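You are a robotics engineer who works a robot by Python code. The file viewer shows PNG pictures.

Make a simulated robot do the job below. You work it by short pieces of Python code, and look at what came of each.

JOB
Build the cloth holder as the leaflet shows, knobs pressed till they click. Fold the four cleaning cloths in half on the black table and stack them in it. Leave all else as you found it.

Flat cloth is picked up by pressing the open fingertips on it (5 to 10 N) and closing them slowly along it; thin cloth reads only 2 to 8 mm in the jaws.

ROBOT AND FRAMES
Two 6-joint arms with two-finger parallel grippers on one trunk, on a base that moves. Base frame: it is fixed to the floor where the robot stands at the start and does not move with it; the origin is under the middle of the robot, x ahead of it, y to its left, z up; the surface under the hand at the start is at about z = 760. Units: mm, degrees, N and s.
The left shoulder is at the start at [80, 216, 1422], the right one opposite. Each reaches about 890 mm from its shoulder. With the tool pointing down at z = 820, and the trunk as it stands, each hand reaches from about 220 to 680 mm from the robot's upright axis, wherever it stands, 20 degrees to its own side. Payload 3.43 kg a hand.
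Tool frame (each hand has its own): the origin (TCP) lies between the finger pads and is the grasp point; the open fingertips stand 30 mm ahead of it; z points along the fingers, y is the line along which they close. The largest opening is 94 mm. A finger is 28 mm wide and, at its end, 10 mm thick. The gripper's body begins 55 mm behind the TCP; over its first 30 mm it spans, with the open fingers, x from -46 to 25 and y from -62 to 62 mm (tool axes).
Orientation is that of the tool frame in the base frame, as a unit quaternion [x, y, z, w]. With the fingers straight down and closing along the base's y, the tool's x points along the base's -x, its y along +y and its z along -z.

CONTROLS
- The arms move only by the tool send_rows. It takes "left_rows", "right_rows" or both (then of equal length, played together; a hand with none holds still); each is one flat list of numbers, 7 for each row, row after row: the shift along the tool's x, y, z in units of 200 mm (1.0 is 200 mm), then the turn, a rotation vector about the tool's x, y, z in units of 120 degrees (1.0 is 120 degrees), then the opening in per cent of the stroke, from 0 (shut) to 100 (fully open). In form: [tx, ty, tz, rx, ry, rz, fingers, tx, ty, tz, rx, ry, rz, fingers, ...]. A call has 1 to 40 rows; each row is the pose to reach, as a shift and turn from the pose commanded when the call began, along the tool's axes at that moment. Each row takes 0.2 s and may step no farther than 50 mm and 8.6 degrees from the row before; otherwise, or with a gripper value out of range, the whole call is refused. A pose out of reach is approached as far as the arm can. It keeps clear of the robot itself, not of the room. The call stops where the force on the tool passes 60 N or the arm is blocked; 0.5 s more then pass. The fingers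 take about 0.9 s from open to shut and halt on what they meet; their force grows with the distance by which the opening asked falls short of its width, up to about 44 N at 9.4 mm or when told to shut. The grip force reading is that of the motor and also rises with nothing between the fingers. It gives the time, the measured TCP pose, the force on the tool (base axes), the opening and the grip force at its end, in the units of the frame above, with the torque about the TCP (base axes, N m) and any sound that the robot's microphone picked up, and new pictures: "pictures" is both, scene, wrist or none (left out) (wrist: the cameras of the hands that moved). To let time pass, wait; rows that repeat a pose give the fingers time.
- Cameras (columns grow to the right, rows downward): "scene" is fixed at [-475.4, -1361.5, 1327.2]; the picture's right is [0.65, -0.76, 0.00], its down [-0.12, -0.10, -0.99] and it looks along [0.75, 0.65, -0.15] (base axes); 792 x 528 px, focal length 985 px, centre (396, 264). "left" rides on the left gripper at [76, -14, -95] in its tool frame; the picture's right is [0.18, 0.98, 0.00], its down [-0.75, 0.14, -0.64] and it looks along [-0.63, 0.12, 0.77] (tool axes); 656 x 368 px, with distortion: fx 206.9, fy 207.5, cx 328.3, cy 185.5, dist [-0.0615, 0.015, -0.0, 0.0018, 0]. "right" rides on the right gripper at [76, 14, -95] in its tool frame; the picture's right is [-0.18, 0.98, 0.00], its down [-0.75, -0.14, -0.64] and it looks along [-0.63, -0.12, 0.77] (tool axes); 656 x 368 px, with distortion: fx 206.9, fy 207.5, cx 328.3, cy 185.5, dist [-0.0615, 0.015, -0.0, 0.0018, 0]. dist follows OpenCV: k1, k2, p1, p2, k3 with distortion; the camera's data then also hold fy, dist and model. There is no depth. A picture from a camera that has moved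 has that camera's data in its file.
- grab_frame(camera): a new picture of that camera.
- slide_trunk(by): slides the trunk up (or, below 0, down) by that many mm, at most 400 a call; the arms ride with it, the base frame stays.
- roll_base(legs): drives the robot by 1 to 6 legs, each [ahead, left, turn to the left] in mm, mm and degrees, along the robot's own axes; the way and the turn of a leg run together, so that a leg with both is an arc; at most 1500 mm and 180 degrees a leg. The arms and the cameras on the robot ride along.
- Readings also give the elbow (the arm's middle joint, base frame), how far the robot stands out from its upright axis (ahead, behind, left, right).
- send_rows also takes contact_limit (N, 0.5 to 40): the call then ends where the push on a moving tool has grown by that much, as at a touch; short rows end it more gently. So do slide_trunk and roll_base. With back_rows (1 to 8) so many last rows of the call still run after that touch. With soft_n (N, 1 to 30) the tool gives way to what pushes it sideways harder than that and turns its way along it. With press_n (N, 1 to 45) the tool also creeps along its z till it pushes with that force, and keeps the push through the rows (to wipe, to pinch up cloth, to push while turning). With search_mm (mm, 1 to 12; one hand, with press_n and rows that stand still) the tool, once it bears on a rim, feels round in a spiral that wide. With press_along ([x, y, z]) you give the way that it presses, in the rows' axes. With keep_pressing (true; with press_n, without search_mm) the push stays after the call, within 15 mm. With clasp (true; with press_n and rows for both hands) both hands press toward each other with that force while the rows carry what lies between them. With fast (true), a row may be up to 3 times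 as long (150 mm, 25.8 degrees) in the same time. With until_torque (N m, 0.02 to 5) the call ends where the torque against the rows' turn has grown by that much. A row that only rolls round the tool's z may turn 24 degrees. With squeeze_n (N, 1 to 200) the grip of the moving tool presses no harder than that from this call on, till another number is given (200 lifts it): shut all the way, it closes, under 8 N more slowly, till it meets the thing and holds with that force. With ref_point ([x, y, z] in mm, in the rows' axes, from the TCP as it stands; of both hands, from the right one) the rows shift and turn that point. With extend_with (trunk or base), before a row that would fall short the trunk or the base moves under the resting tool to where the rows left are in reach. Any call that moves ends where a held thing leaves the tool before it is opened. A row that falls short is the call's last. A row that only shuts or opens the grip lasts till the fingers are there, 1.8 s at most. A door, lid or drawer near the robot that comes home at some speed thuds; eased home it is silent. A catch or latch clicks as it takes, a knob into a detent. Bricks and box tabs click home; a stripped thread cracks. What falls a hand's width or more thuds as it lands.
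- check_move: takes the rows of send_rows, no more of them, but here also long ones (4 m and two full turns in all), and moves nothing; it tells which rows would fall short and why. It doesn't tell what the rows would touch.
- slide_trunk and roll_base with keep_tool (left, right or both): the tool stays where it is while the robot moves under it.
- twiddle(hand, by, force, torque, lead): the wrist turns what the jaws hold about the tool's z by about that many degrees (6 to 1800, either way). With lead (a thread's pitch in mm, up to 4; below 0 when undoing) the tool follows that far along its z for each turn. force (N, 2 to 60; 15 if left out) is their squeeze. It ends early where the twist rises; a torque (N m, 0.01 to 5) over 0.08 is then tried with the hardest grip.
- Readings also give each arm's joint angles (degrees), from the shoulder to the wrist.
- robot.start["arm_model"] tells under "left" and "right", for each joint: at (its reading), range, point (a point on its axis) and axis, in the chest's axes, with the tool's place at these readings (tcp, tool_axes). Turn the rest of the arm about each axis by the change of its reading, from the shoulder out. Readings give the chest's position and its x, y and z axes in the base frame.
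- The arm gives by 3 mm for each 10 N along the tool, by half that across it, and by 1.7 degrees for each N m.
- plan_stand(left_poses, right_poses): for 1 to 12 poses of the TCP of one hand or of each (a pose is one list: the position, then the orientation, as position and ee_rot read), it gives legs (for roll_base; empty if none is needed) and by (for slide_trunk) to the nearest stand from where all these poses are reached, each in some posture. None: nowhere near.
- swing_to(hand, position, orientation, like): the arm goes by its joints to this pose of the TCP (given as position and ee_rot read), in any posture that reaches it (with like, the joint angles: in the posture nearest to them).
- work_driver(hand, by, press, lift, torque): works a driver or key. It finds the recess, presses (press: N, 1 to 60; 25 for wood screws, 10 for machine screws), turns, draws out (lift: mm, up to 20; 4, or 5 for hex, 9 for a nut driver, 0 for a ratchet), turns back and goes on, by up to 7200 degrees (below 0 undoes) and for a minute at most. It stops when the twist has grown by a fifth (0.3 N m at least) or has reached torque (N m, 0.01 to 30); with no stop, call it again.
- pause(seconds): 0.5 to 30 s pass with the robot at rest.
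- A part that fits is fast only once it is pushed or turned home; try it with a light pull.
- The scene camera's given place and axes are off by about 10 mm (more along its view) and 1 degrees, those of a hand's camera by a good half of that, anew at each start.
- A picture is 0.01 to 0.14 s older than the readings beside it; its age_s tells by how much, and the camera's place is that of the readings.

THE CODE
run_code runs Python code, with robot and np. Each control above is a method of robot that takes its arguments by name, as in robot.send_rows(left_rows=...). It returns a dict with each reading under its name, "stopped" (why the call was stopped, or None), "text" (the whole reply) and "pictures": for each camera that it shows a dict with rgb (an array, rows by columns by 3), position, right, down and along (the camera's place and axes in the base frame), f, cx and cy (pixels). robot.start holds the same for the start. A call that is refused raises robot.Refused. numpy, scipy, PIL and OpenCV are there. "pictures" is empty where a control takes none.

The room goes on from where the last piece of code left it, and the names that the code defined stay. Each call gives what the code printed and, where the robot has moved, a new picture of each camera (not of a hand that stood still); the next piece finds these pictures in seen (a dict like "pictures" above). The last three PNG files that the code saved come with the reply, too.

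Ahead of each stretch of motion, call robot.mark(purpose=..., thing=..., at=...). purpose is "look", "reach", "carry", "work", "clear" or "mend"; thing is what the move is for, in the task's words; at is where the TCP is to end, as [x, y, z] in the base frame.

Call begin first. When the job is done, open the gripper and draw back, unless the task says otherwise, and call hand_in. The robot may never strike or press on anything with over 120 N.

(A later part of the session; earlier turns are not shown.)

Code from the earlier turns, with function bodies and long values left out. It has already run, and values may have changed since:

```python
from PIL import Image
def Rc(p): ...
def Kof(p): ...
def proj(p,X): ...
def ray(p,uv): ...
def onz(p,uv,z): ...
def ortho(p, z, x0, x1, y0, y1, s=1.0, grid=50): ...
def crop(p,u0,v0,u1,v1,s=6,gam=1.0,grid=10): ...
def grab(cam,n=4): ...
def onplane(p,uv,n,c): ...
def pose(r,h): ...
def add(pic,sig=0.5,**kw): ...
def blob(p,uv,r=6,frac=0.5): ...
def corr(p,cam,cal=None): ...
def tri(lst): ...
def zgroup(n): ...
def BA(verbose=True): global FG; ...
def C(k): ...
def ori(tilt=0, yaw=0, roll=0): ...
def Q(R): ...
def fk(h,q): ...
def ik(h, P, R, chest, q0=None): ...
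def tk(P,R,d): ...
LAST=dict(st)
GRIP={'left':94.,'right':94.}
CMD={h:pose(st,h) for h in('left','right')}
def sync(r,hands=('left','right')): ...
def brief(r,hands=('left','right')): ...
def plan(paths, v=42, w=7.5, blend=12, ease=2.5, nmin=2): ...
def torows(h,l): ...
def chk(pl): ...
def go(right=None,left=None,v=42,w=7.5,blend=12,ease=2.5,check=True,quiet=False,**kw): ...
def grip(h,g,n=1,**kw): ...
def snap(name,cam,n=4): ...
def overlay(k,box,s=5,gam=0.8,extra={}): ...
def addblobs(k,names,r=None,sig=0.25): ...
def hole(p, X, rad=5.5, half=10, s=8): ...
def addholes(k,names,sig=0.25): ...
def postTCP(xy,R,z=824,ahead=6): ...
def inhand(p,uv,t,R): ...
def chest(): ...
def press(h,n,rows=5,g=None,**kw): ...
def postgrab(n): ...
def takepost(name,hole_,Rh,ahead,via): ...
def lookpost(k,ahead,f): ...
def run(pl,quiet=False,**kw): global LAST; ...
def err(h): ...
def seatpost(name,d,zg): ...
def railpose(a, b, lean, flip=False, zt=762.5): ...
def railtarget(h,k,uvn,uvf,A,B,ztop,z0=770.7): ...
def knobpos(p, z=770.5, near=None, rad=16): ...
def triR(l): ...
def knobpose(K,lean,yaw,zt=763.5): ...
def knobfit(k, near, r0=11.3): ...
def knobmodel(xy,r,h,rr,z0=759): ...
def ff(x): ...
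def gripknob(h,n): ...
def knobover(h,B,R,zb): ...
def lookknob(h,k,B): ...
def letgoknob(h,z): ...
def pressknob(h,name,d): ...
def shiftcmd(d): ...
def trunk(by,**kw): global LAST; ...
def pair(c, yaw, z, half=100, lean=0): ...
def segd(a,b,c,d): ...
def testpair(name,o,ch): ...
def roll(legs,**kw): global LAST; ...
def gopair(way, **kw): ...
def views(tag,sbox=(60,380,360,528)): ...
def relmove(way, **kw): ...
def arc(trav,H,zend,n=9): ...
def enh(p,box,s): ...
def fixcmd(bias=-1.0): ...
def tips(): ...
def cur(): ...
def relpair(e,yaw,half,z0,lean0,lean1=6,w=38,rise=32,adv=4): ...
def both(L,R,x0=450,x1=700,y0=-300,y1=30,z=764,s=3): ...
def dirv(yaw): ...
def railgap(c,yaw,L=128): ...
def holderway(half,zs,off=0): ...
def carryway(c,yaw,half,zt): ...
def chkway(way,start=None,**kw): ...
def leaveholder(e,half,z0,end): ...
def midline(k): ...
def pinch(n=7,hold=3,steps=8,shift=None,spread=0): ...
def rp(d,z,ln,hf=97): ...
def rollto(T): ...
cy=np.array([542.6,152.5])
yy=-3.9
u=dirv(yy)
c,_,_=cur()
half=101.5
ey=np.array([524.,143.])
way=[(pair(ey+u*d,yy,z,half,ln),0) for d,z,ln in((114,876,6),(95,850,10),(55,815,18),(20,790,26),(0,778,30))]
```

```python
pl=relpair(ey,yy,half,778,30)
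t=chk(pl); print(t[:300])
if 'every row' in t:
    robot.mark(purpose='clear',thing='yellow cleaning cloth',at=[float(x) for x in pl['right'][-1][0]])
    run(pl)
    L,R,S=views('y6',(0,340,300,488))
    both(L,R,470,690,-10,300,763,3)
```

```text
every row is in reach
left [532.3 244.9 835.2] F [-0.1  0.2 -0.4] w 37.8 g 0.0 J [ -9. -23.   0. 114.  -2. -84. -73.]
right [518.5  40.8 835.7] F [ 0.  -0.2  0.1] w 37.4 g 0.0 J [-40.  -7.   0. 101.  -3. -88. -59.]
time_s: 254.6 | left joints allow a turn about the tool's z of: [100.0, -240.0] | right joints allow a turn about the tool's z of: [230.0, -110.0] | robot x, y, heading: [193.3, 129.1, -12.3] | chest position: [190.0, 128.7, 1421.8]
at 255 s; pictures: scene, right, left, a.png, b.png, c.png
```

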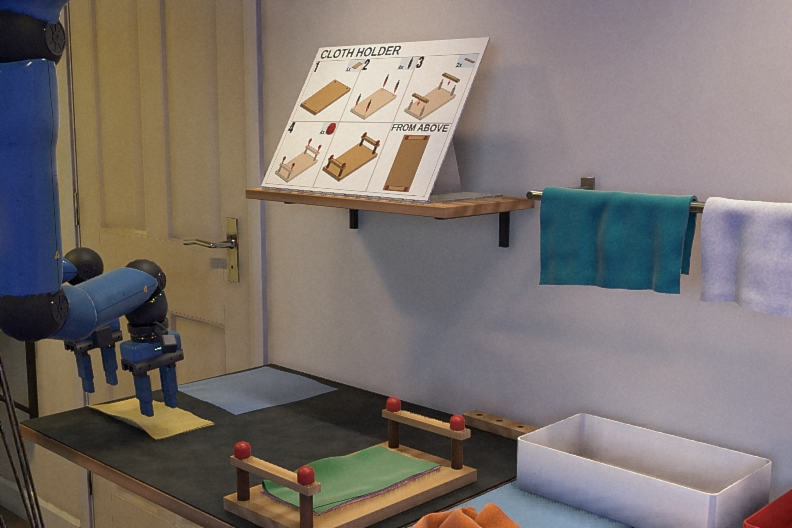

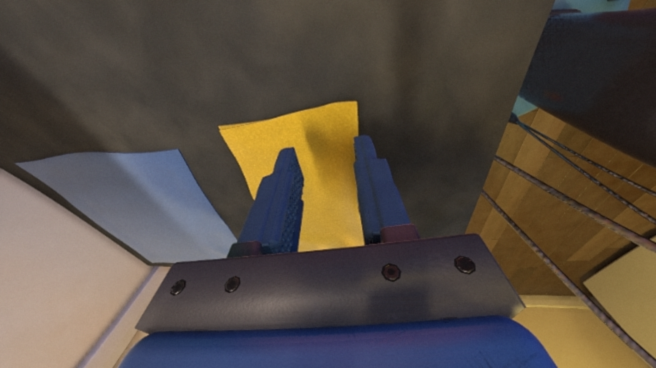

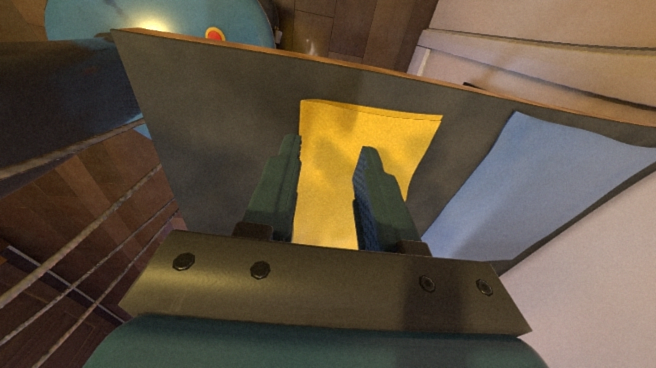

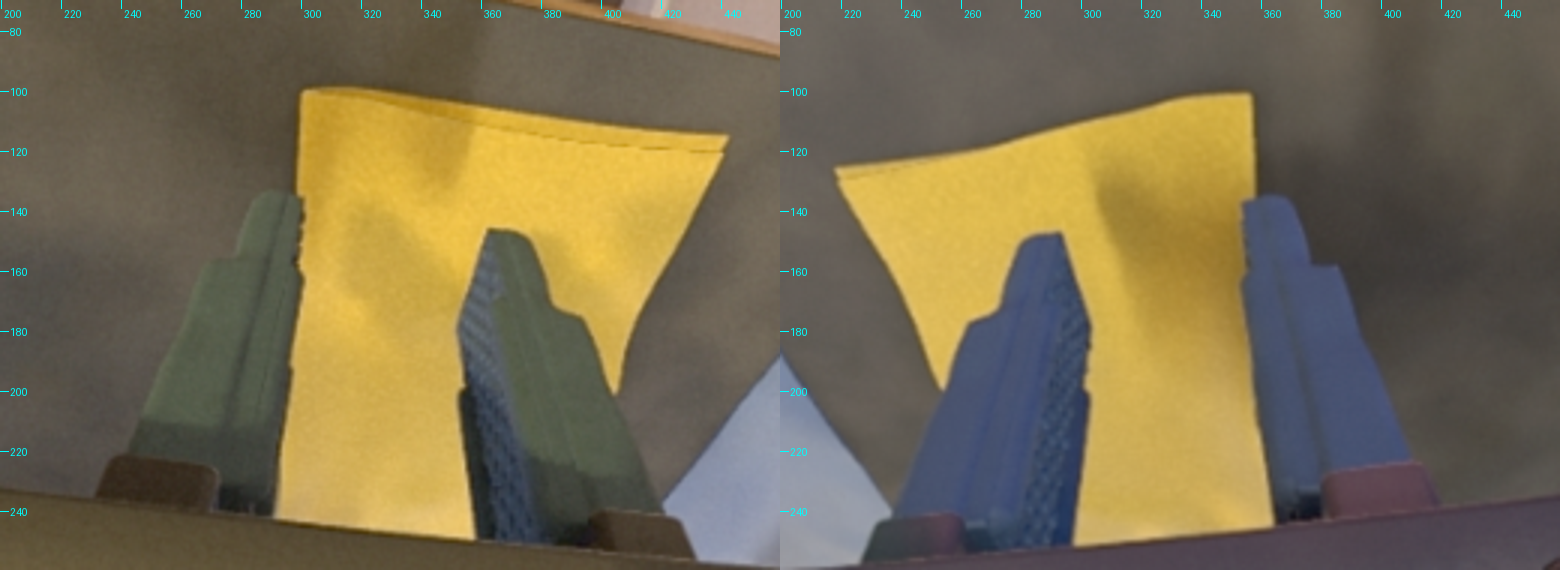

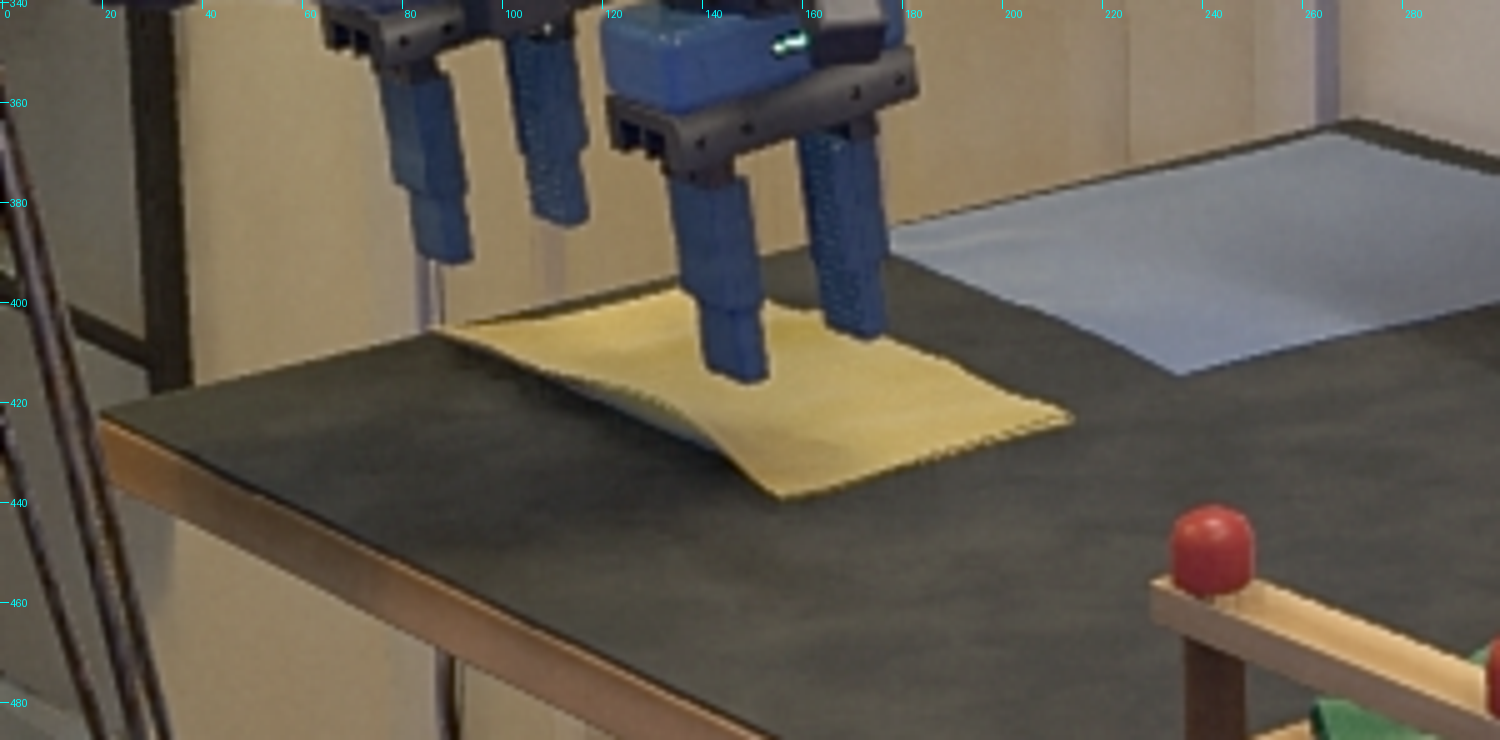

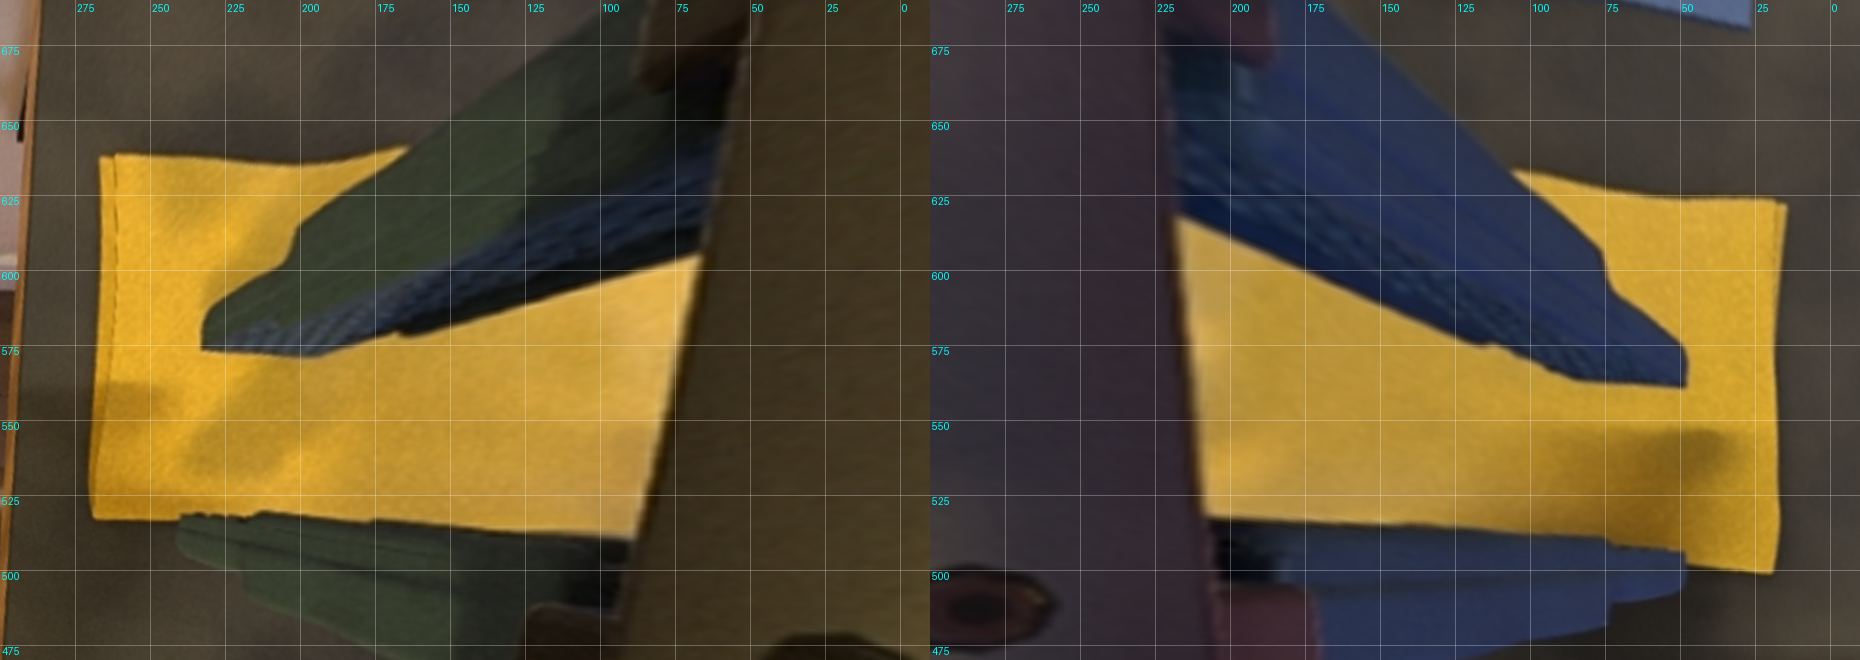

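```python
cf=np.array([509.,144.]); yaw=-4.1; u=dirv(yaw); u3=np.r_[u,0]
fixcmd()
robot.mark(purpose='reach',thing='folded yellow cleaning cloth',at=[float(x) for x in pair(cf+u*7,yaw,768,100,6)['right'][0]])
gopair([(pair(cf+u*7,yaw,785,100,6),38),(pair(cf+u*7,yaw,768,100,6),38)],v=20)
robot.mark(purpose='work',thing='folded yellow cleaning cloth',at=[float(x) for x in pair(cf+u*21,yaw,761,100,6)['right'][0]])
r=pinch(7,shift=u3*14)
print(tips(), cur())
L,R,S=views('y7',(0,340,300,488))
```

```text
left [519.6 244.1 796.6] F [-0.1 -0.4  2.5] w 37.8 g 0.0 J [-10. -24.   0. 107.  -2. -77. -71.]
right [505.8  43.2 796.8] F [0.  0.3 0.5] w 37.4 g 0.0 J [-41.  -8.   0.  95.  -3. -81. -57.]
time_s: 256.1 | left joints allow a turn about the tool's z of: [100.0, -240.0] | right joints allow a turn about the tool's z of: [230.0, -110.0] | robot x, y, heading: [193.3, 129.1, -12.3] | chest position: [190.1, 128.7, 1421.8]
left [532.7 242.7 791.6] F [-7.5  0.9  5.3] w 5.2 g 5.8 J [ -9. -21.   0. 104.  -2. -78. -72.]
right [518.5  43.7 794. ] F [-3.6  3.7  6.1] w 2.4 g 18.4 J [-40.  -6.   0.  92.  -3. -81. -58.]
time_s: 259.0 | left joints allow a turn about the tool's z of: [100.0, -240.0] | right joints allow a turn about the tool's z of: [230.0, -110.0] | robot x, y, heading: [193.2, 129.1, -12.3] | chest position: [188.0, 129.0, 1421.7]
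{'left': array([536. , 242.5, 760. ]), 'right': array([521.8,  43.5, 762.4])} (array([528.9, 143. , 761.2]), np.float64(-4.081524516606876), np.float64(99.75299494250787))
at 259 s; pictures: scene, right, left, a.png, b.png
```

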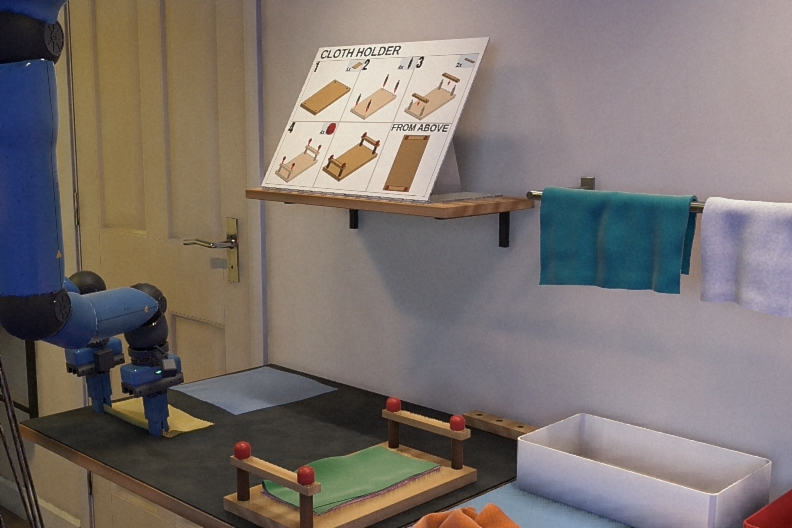

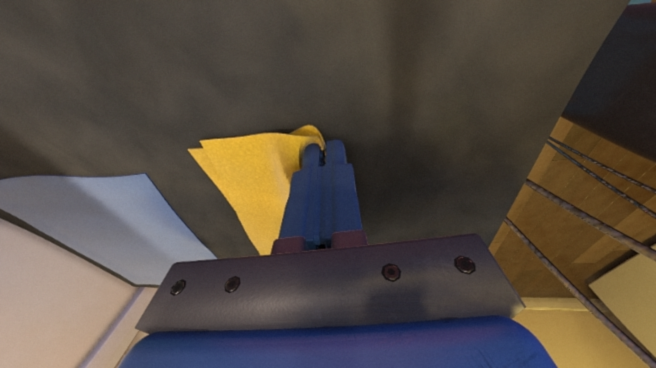

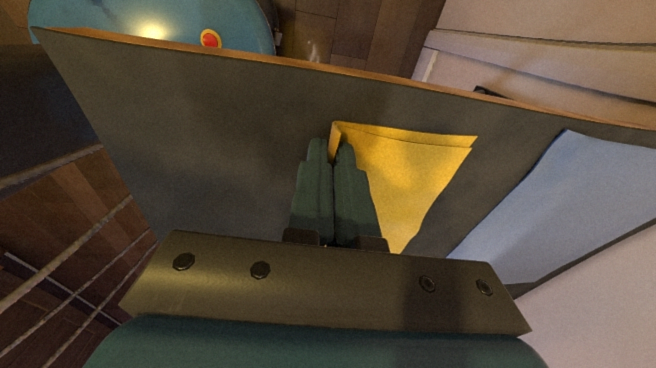

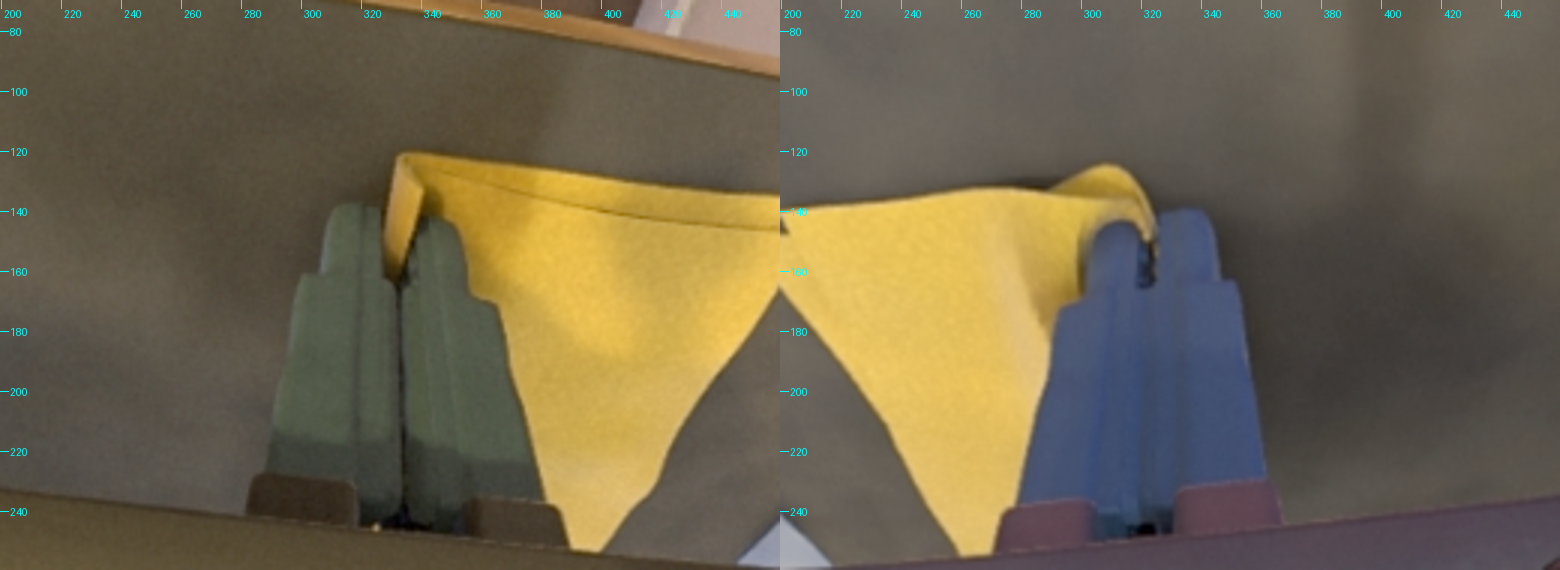

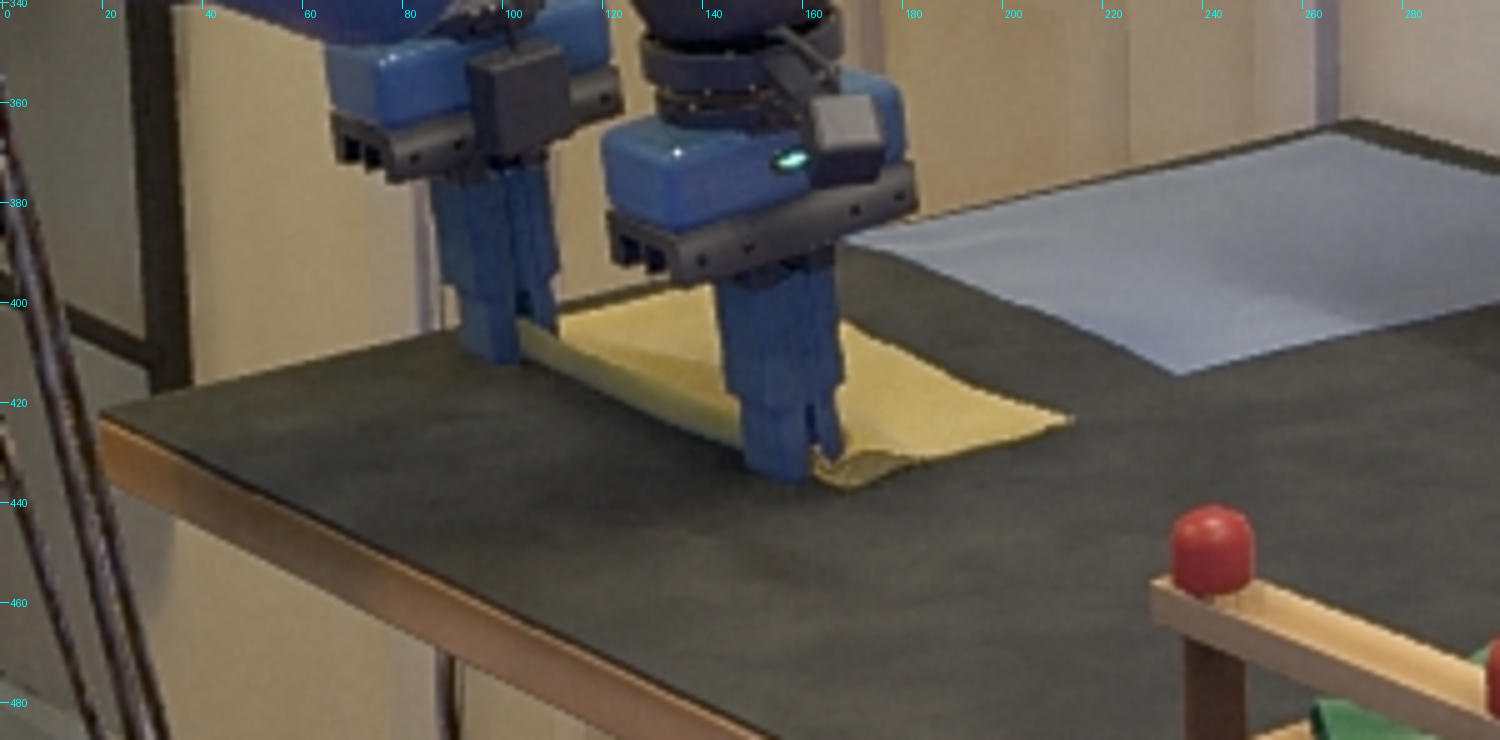

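```python
for h in CMD: CMD[h]=(CMD[h][0]+u3*2.5+[0,0,0.7],CMD[h][1])
robot.mark(purpose='work',thing='folded yellow cleaning cloth',at=[float(x) for x in CMD['right'][0]])
r=robot.send_rows(left_rows=[0,0,0,0,0,0,0],right_rows=[0,0,0,0,0,0,0]); LAST=r; brief(r)
```

```text
left [532.7 242.7 791.6] F [-7.9  1.2  5.5] w 5.2 g 5.7 J [ -9. -21.   0. 104.  -2. -78. -72.]
right [518.7  43.7 793.9] F [-3.7  2.9  6.4] w 2.4 g 18.5 J [-40.  -6.   0.  92.  -3. -81. -58.]
time_s: 259.3 | left joints allow a turn about the tool's z of: [100.0, -240.0] | right joints allow a turn about the tool's z of: [230.0, -110.0] | robot x, y, heading: [193.2, 129.1, -12.3] | chest position: [188.0, 129.0, 1421.7]
at 259 s; pictures: scene
```

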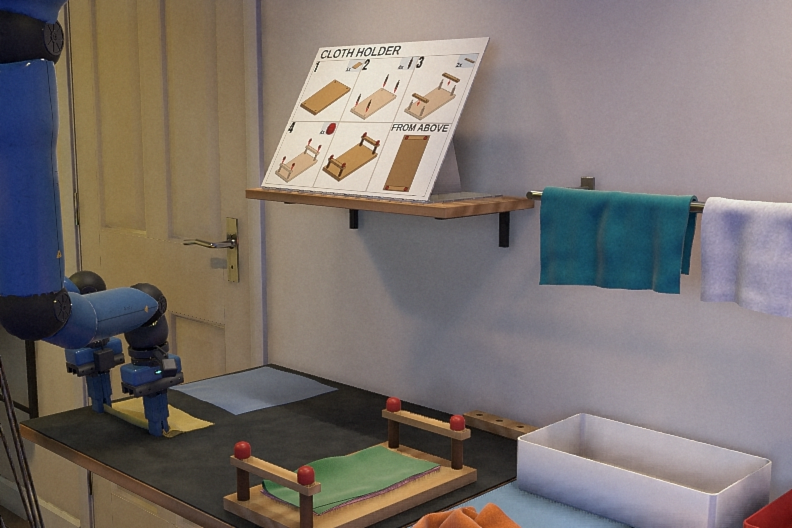

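```python
r=robot.send_rows(left_rows=[0,0,0,0,0,0,0],right_rows=[0,0,0,0,0,0,0],squeeze_n=40); LAST=r; brief(r)
```

```text
left [532.7 242.7 791.6] F [-8.2  0.9  6. ] w 5.2 g 5.2 J [ -9. -21.   0. 104.  -2. -78. -72.]
right [518.7  43.7 794. ] F [-3.3  2.8  5.9] w 2.4 g 18.4 J [-40.  -6.   0.  92.  -3. -81. -58.]
time_s: 259.6 | left joints allow a turn about the tool's z of: [100.0, -240.0] | right joints allow a turn about the tool's z of: [230.0, -110.0] | robot x, y, heading: [193.2, 129.1, -12.3] | chest position: [187.9, 129.0, 1421.7]
at 260 s; pictures: scene
```

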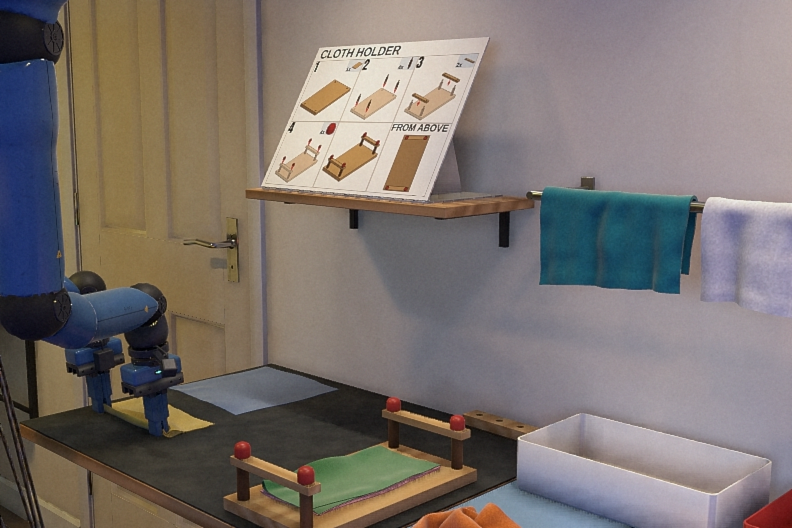

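```python
robot.mark(purpose='mend',thing='loose pinch on the yellow cleaning cloth',at=[float(x) for x in CMD['left'][0]])
r=robot.send_rows(left_rows=[0,0,0,0,0,0,13, 0,0,0,0,0,0,0],squeeze_n=200); LAST=r; brief(r)
L,R,S=views('y8',(0,340,300,488))
```

```text
left [533.5 242.6 791.9] F [-1.4 -0.5  1.4] w 2.4 g 43.9 J [ -9. -22.   0. 104.  -2. -77. -72.]
right [519.2  43.7 793.9] F [-2.6  1.3  6.5] w 2.4 g 17.8 J [-40.  -6.   0.  92.  -3. -81. -58.]
time_s: 261.9 | left joints allow a turn about the tool's z of: [100.0, -240.0] | robot x, y, heading: [193.2, 129.1, -12.3] | chest position: [188.6, 129.0, 1421.8]
at 262 s; pictures: scene, left, a.png, b.png
```

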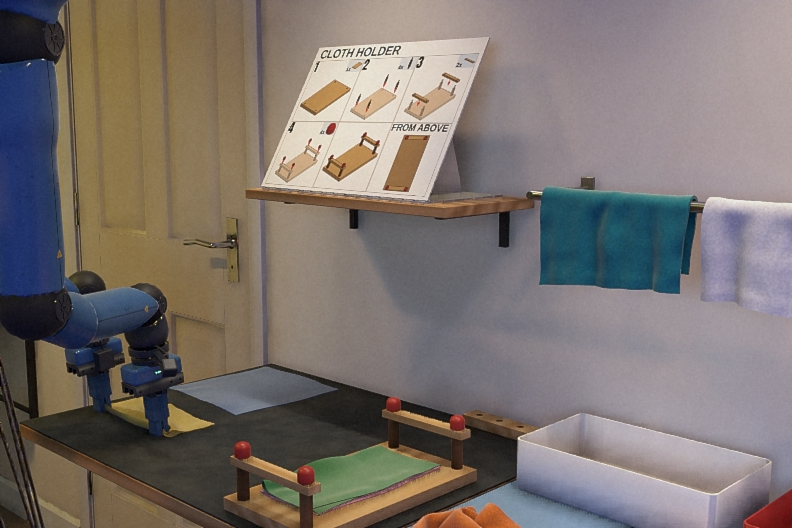

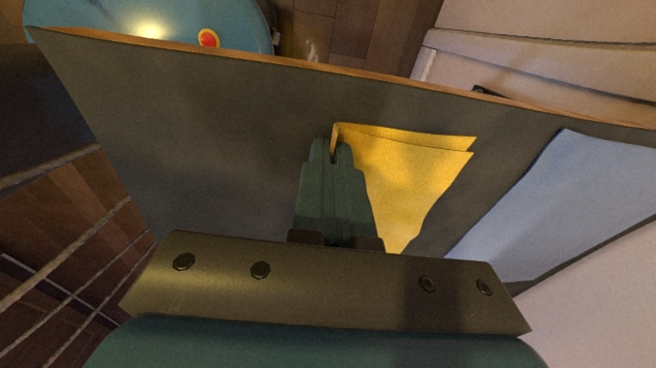

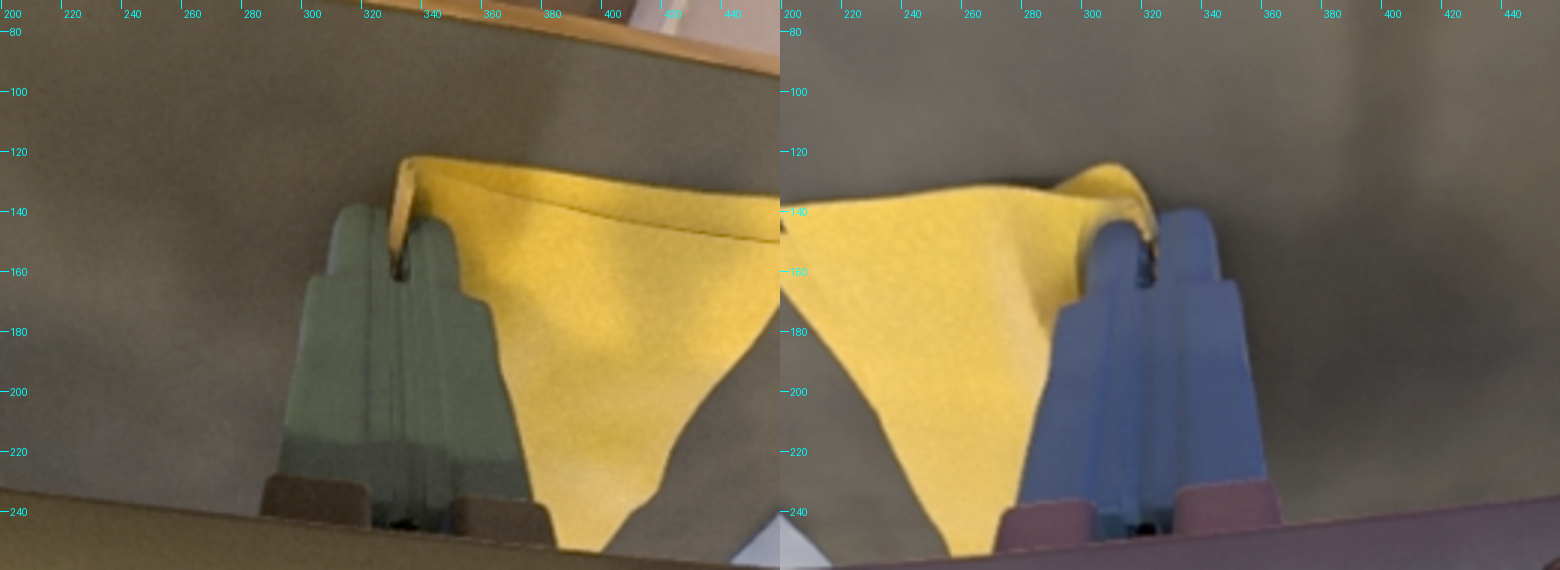

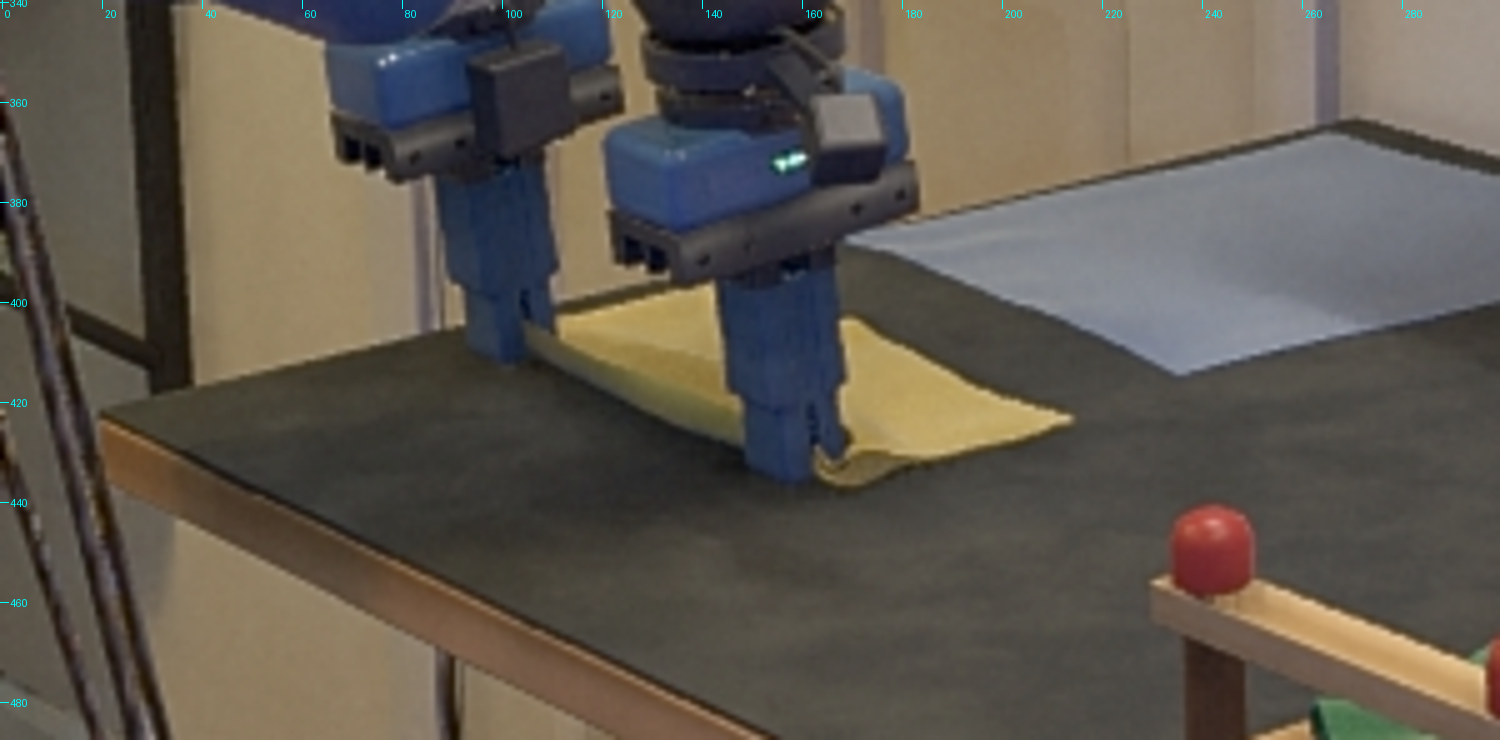

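```python
CMD['left']=(pose(LAST,'left')[0]+[0.5,0,-0.3],CMD['left'][1])
c,yaw,_=cur(); print(c,yaw); half=101
way=[(pair(c[:2]+u*3,yaw,800,half,6),0),(pair(c[:2]+u*16,yaw,860,half,6),0),(pair([549,135],yaw-2,930,half,6),0)]
robot.mark(purpose='carry',thing='folded yellow cleaning cloth',at=[float(x) for x in way[-1][0]['right'][0]])
gopair(way,v=26,ease=2.5)
err('left'); err('right')
L,R,S=views('y9',(0,280,300,448))
```

```text
[530.7 142.8 762.4] -3.6854556772696725
left [557.1 235.3 958.2] F [-1.4 -1.6 -1.8] w 2.4 g 44.1 J [  -8.  -17.    0.  131.   -1. -109.  -76.]
right [534.9  34.1 959.2] F [ 1.   4.2 -1. ] w 2.4 g 18.0 J [ -37.   -3.    0.  119.   -3. -110.  -61.]
time_s: 264.4 | left joints allow a turn about the tool's z of: [90.0, -240.0] | right joints allow a turn about the tool's z of: [230.0, -110.0] | robot x, y, heading: [193.3, 129.1, -12.3] | chest position: [190.1, 128.7, 1421.8]
left off by [ 1.2 -0.5 -1.6] [-0.35, 0.01, -0.09]
right off by [-1.  -0.7 -0.6] [0.3, -0.02, 0.02]
at 268 s; pictures: scene, right, left, a.png, b.png
```

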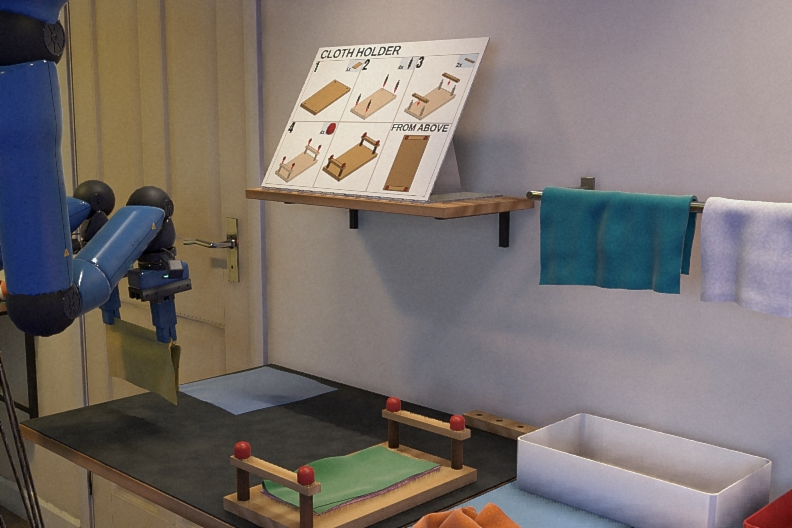

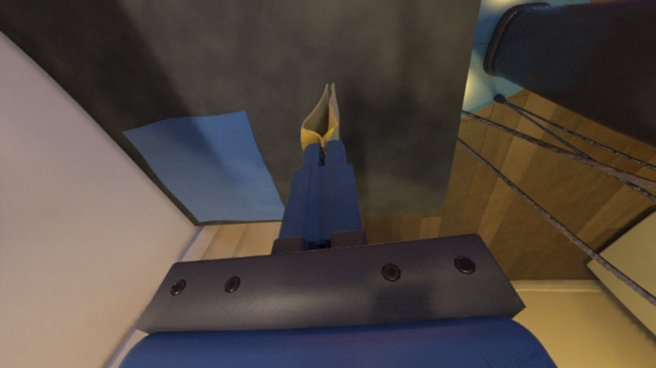

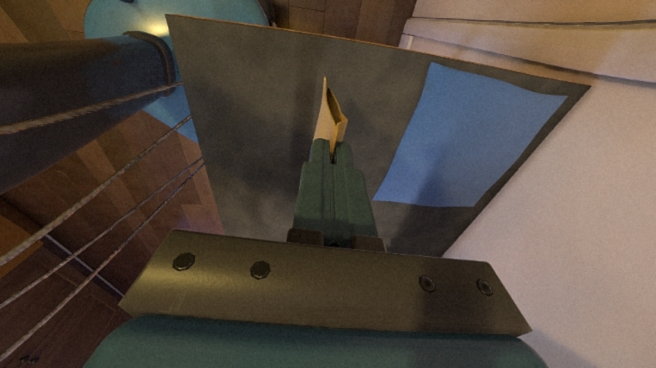

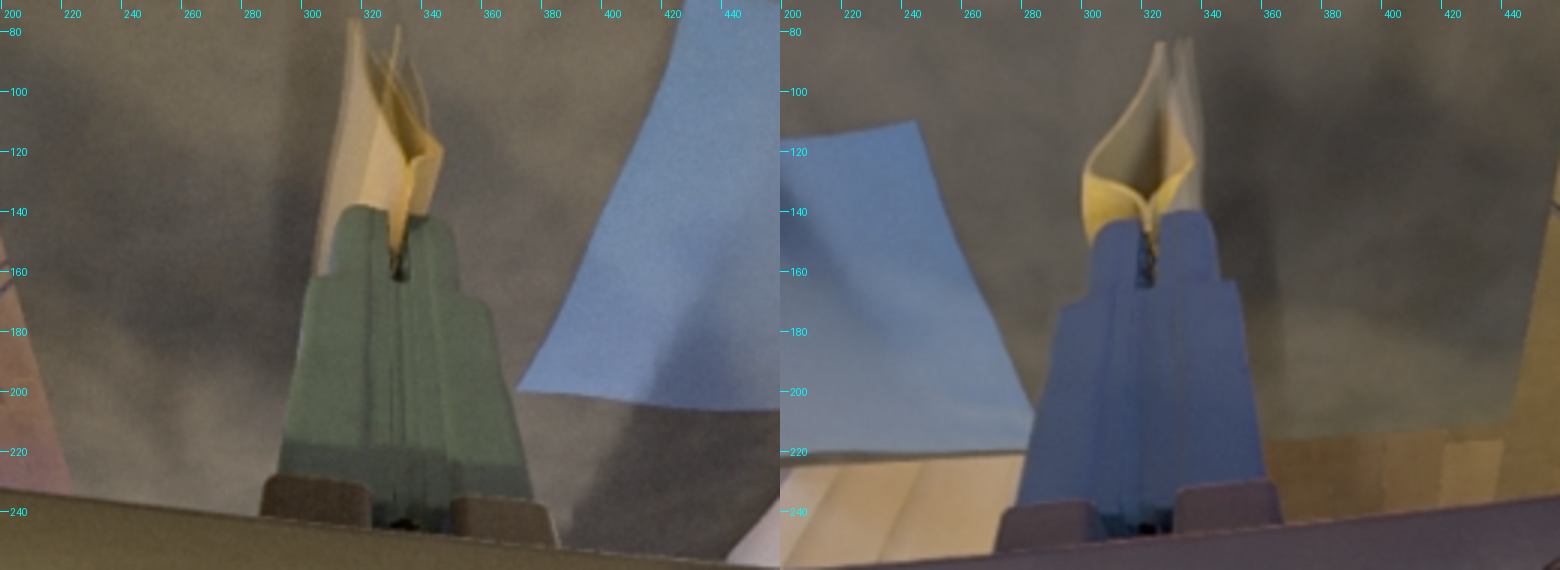

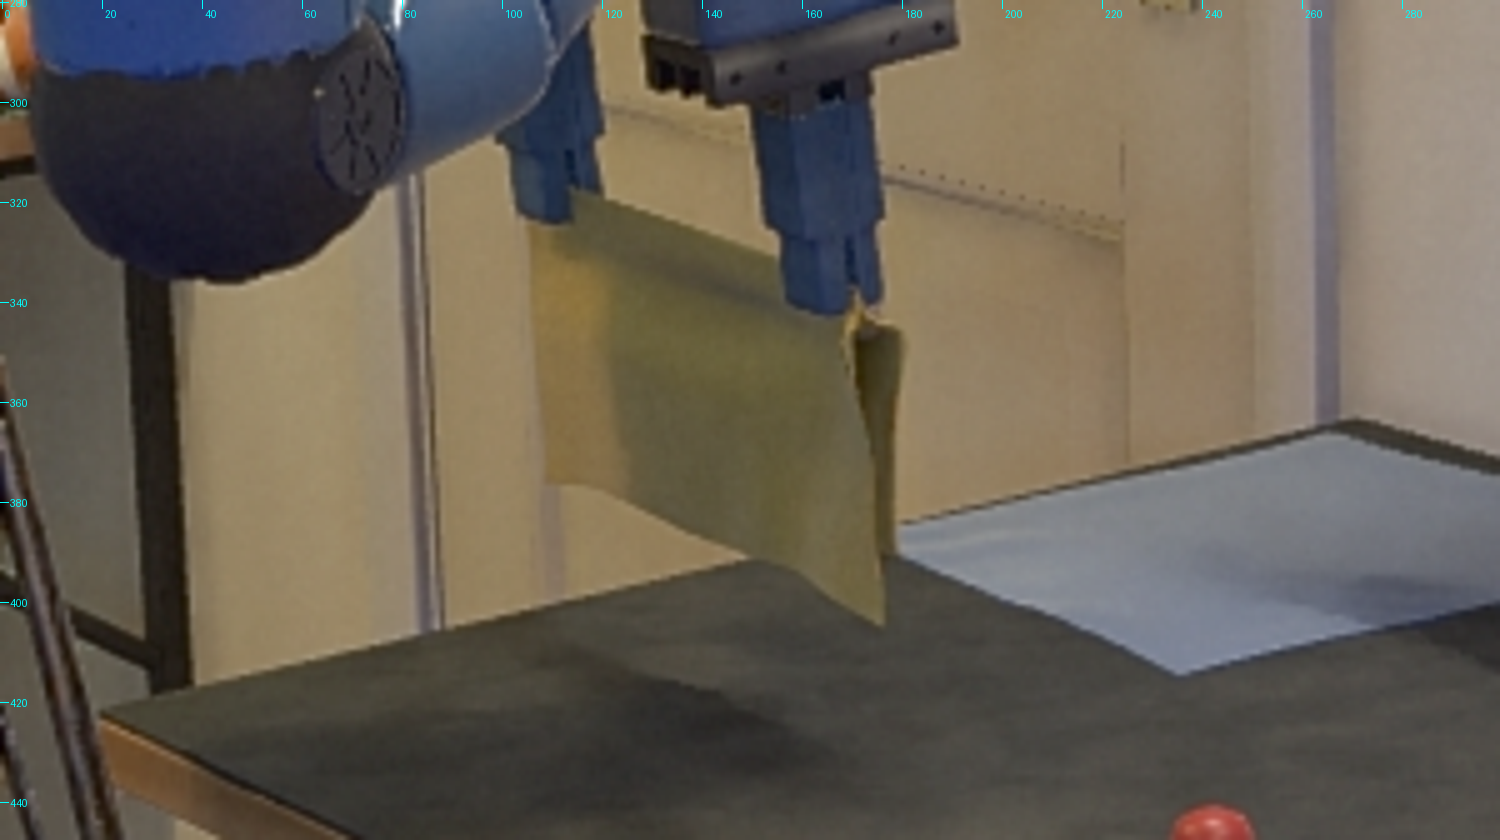

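```python
R=snap('Ry10','right',6); S=snap('Sy10','scene',8); L=snap('Ly10','left',6)
a=crop(R,280,70,360,175,9,0.6,10); b=crop(L,295,70,375,175,9,0.6,10); im=Image.new('RGB',(a.size[0]*2,a.size[1])); im.paste(a,(0,0)); im.paste(b,(a.size[0],0)); im.save('a.png')
crop(S,95,305,205,420,9,0.6,10).save('b.png')
ims=[crop(C('R'+k),280,70,360,175,4,0.6,20) for k in 'fghijklm']
im=Image.new('RGB',(ims[0].size[0]*4,ims[0].size[1]*2))
for i,x in enumerate(ims): im.paste(x,((i%4)*x.size[0],(i//4)*x.size[1]))
im.save('c.png')
```

```text
at 268 s; pictures: a.png, b.png, c.png
```

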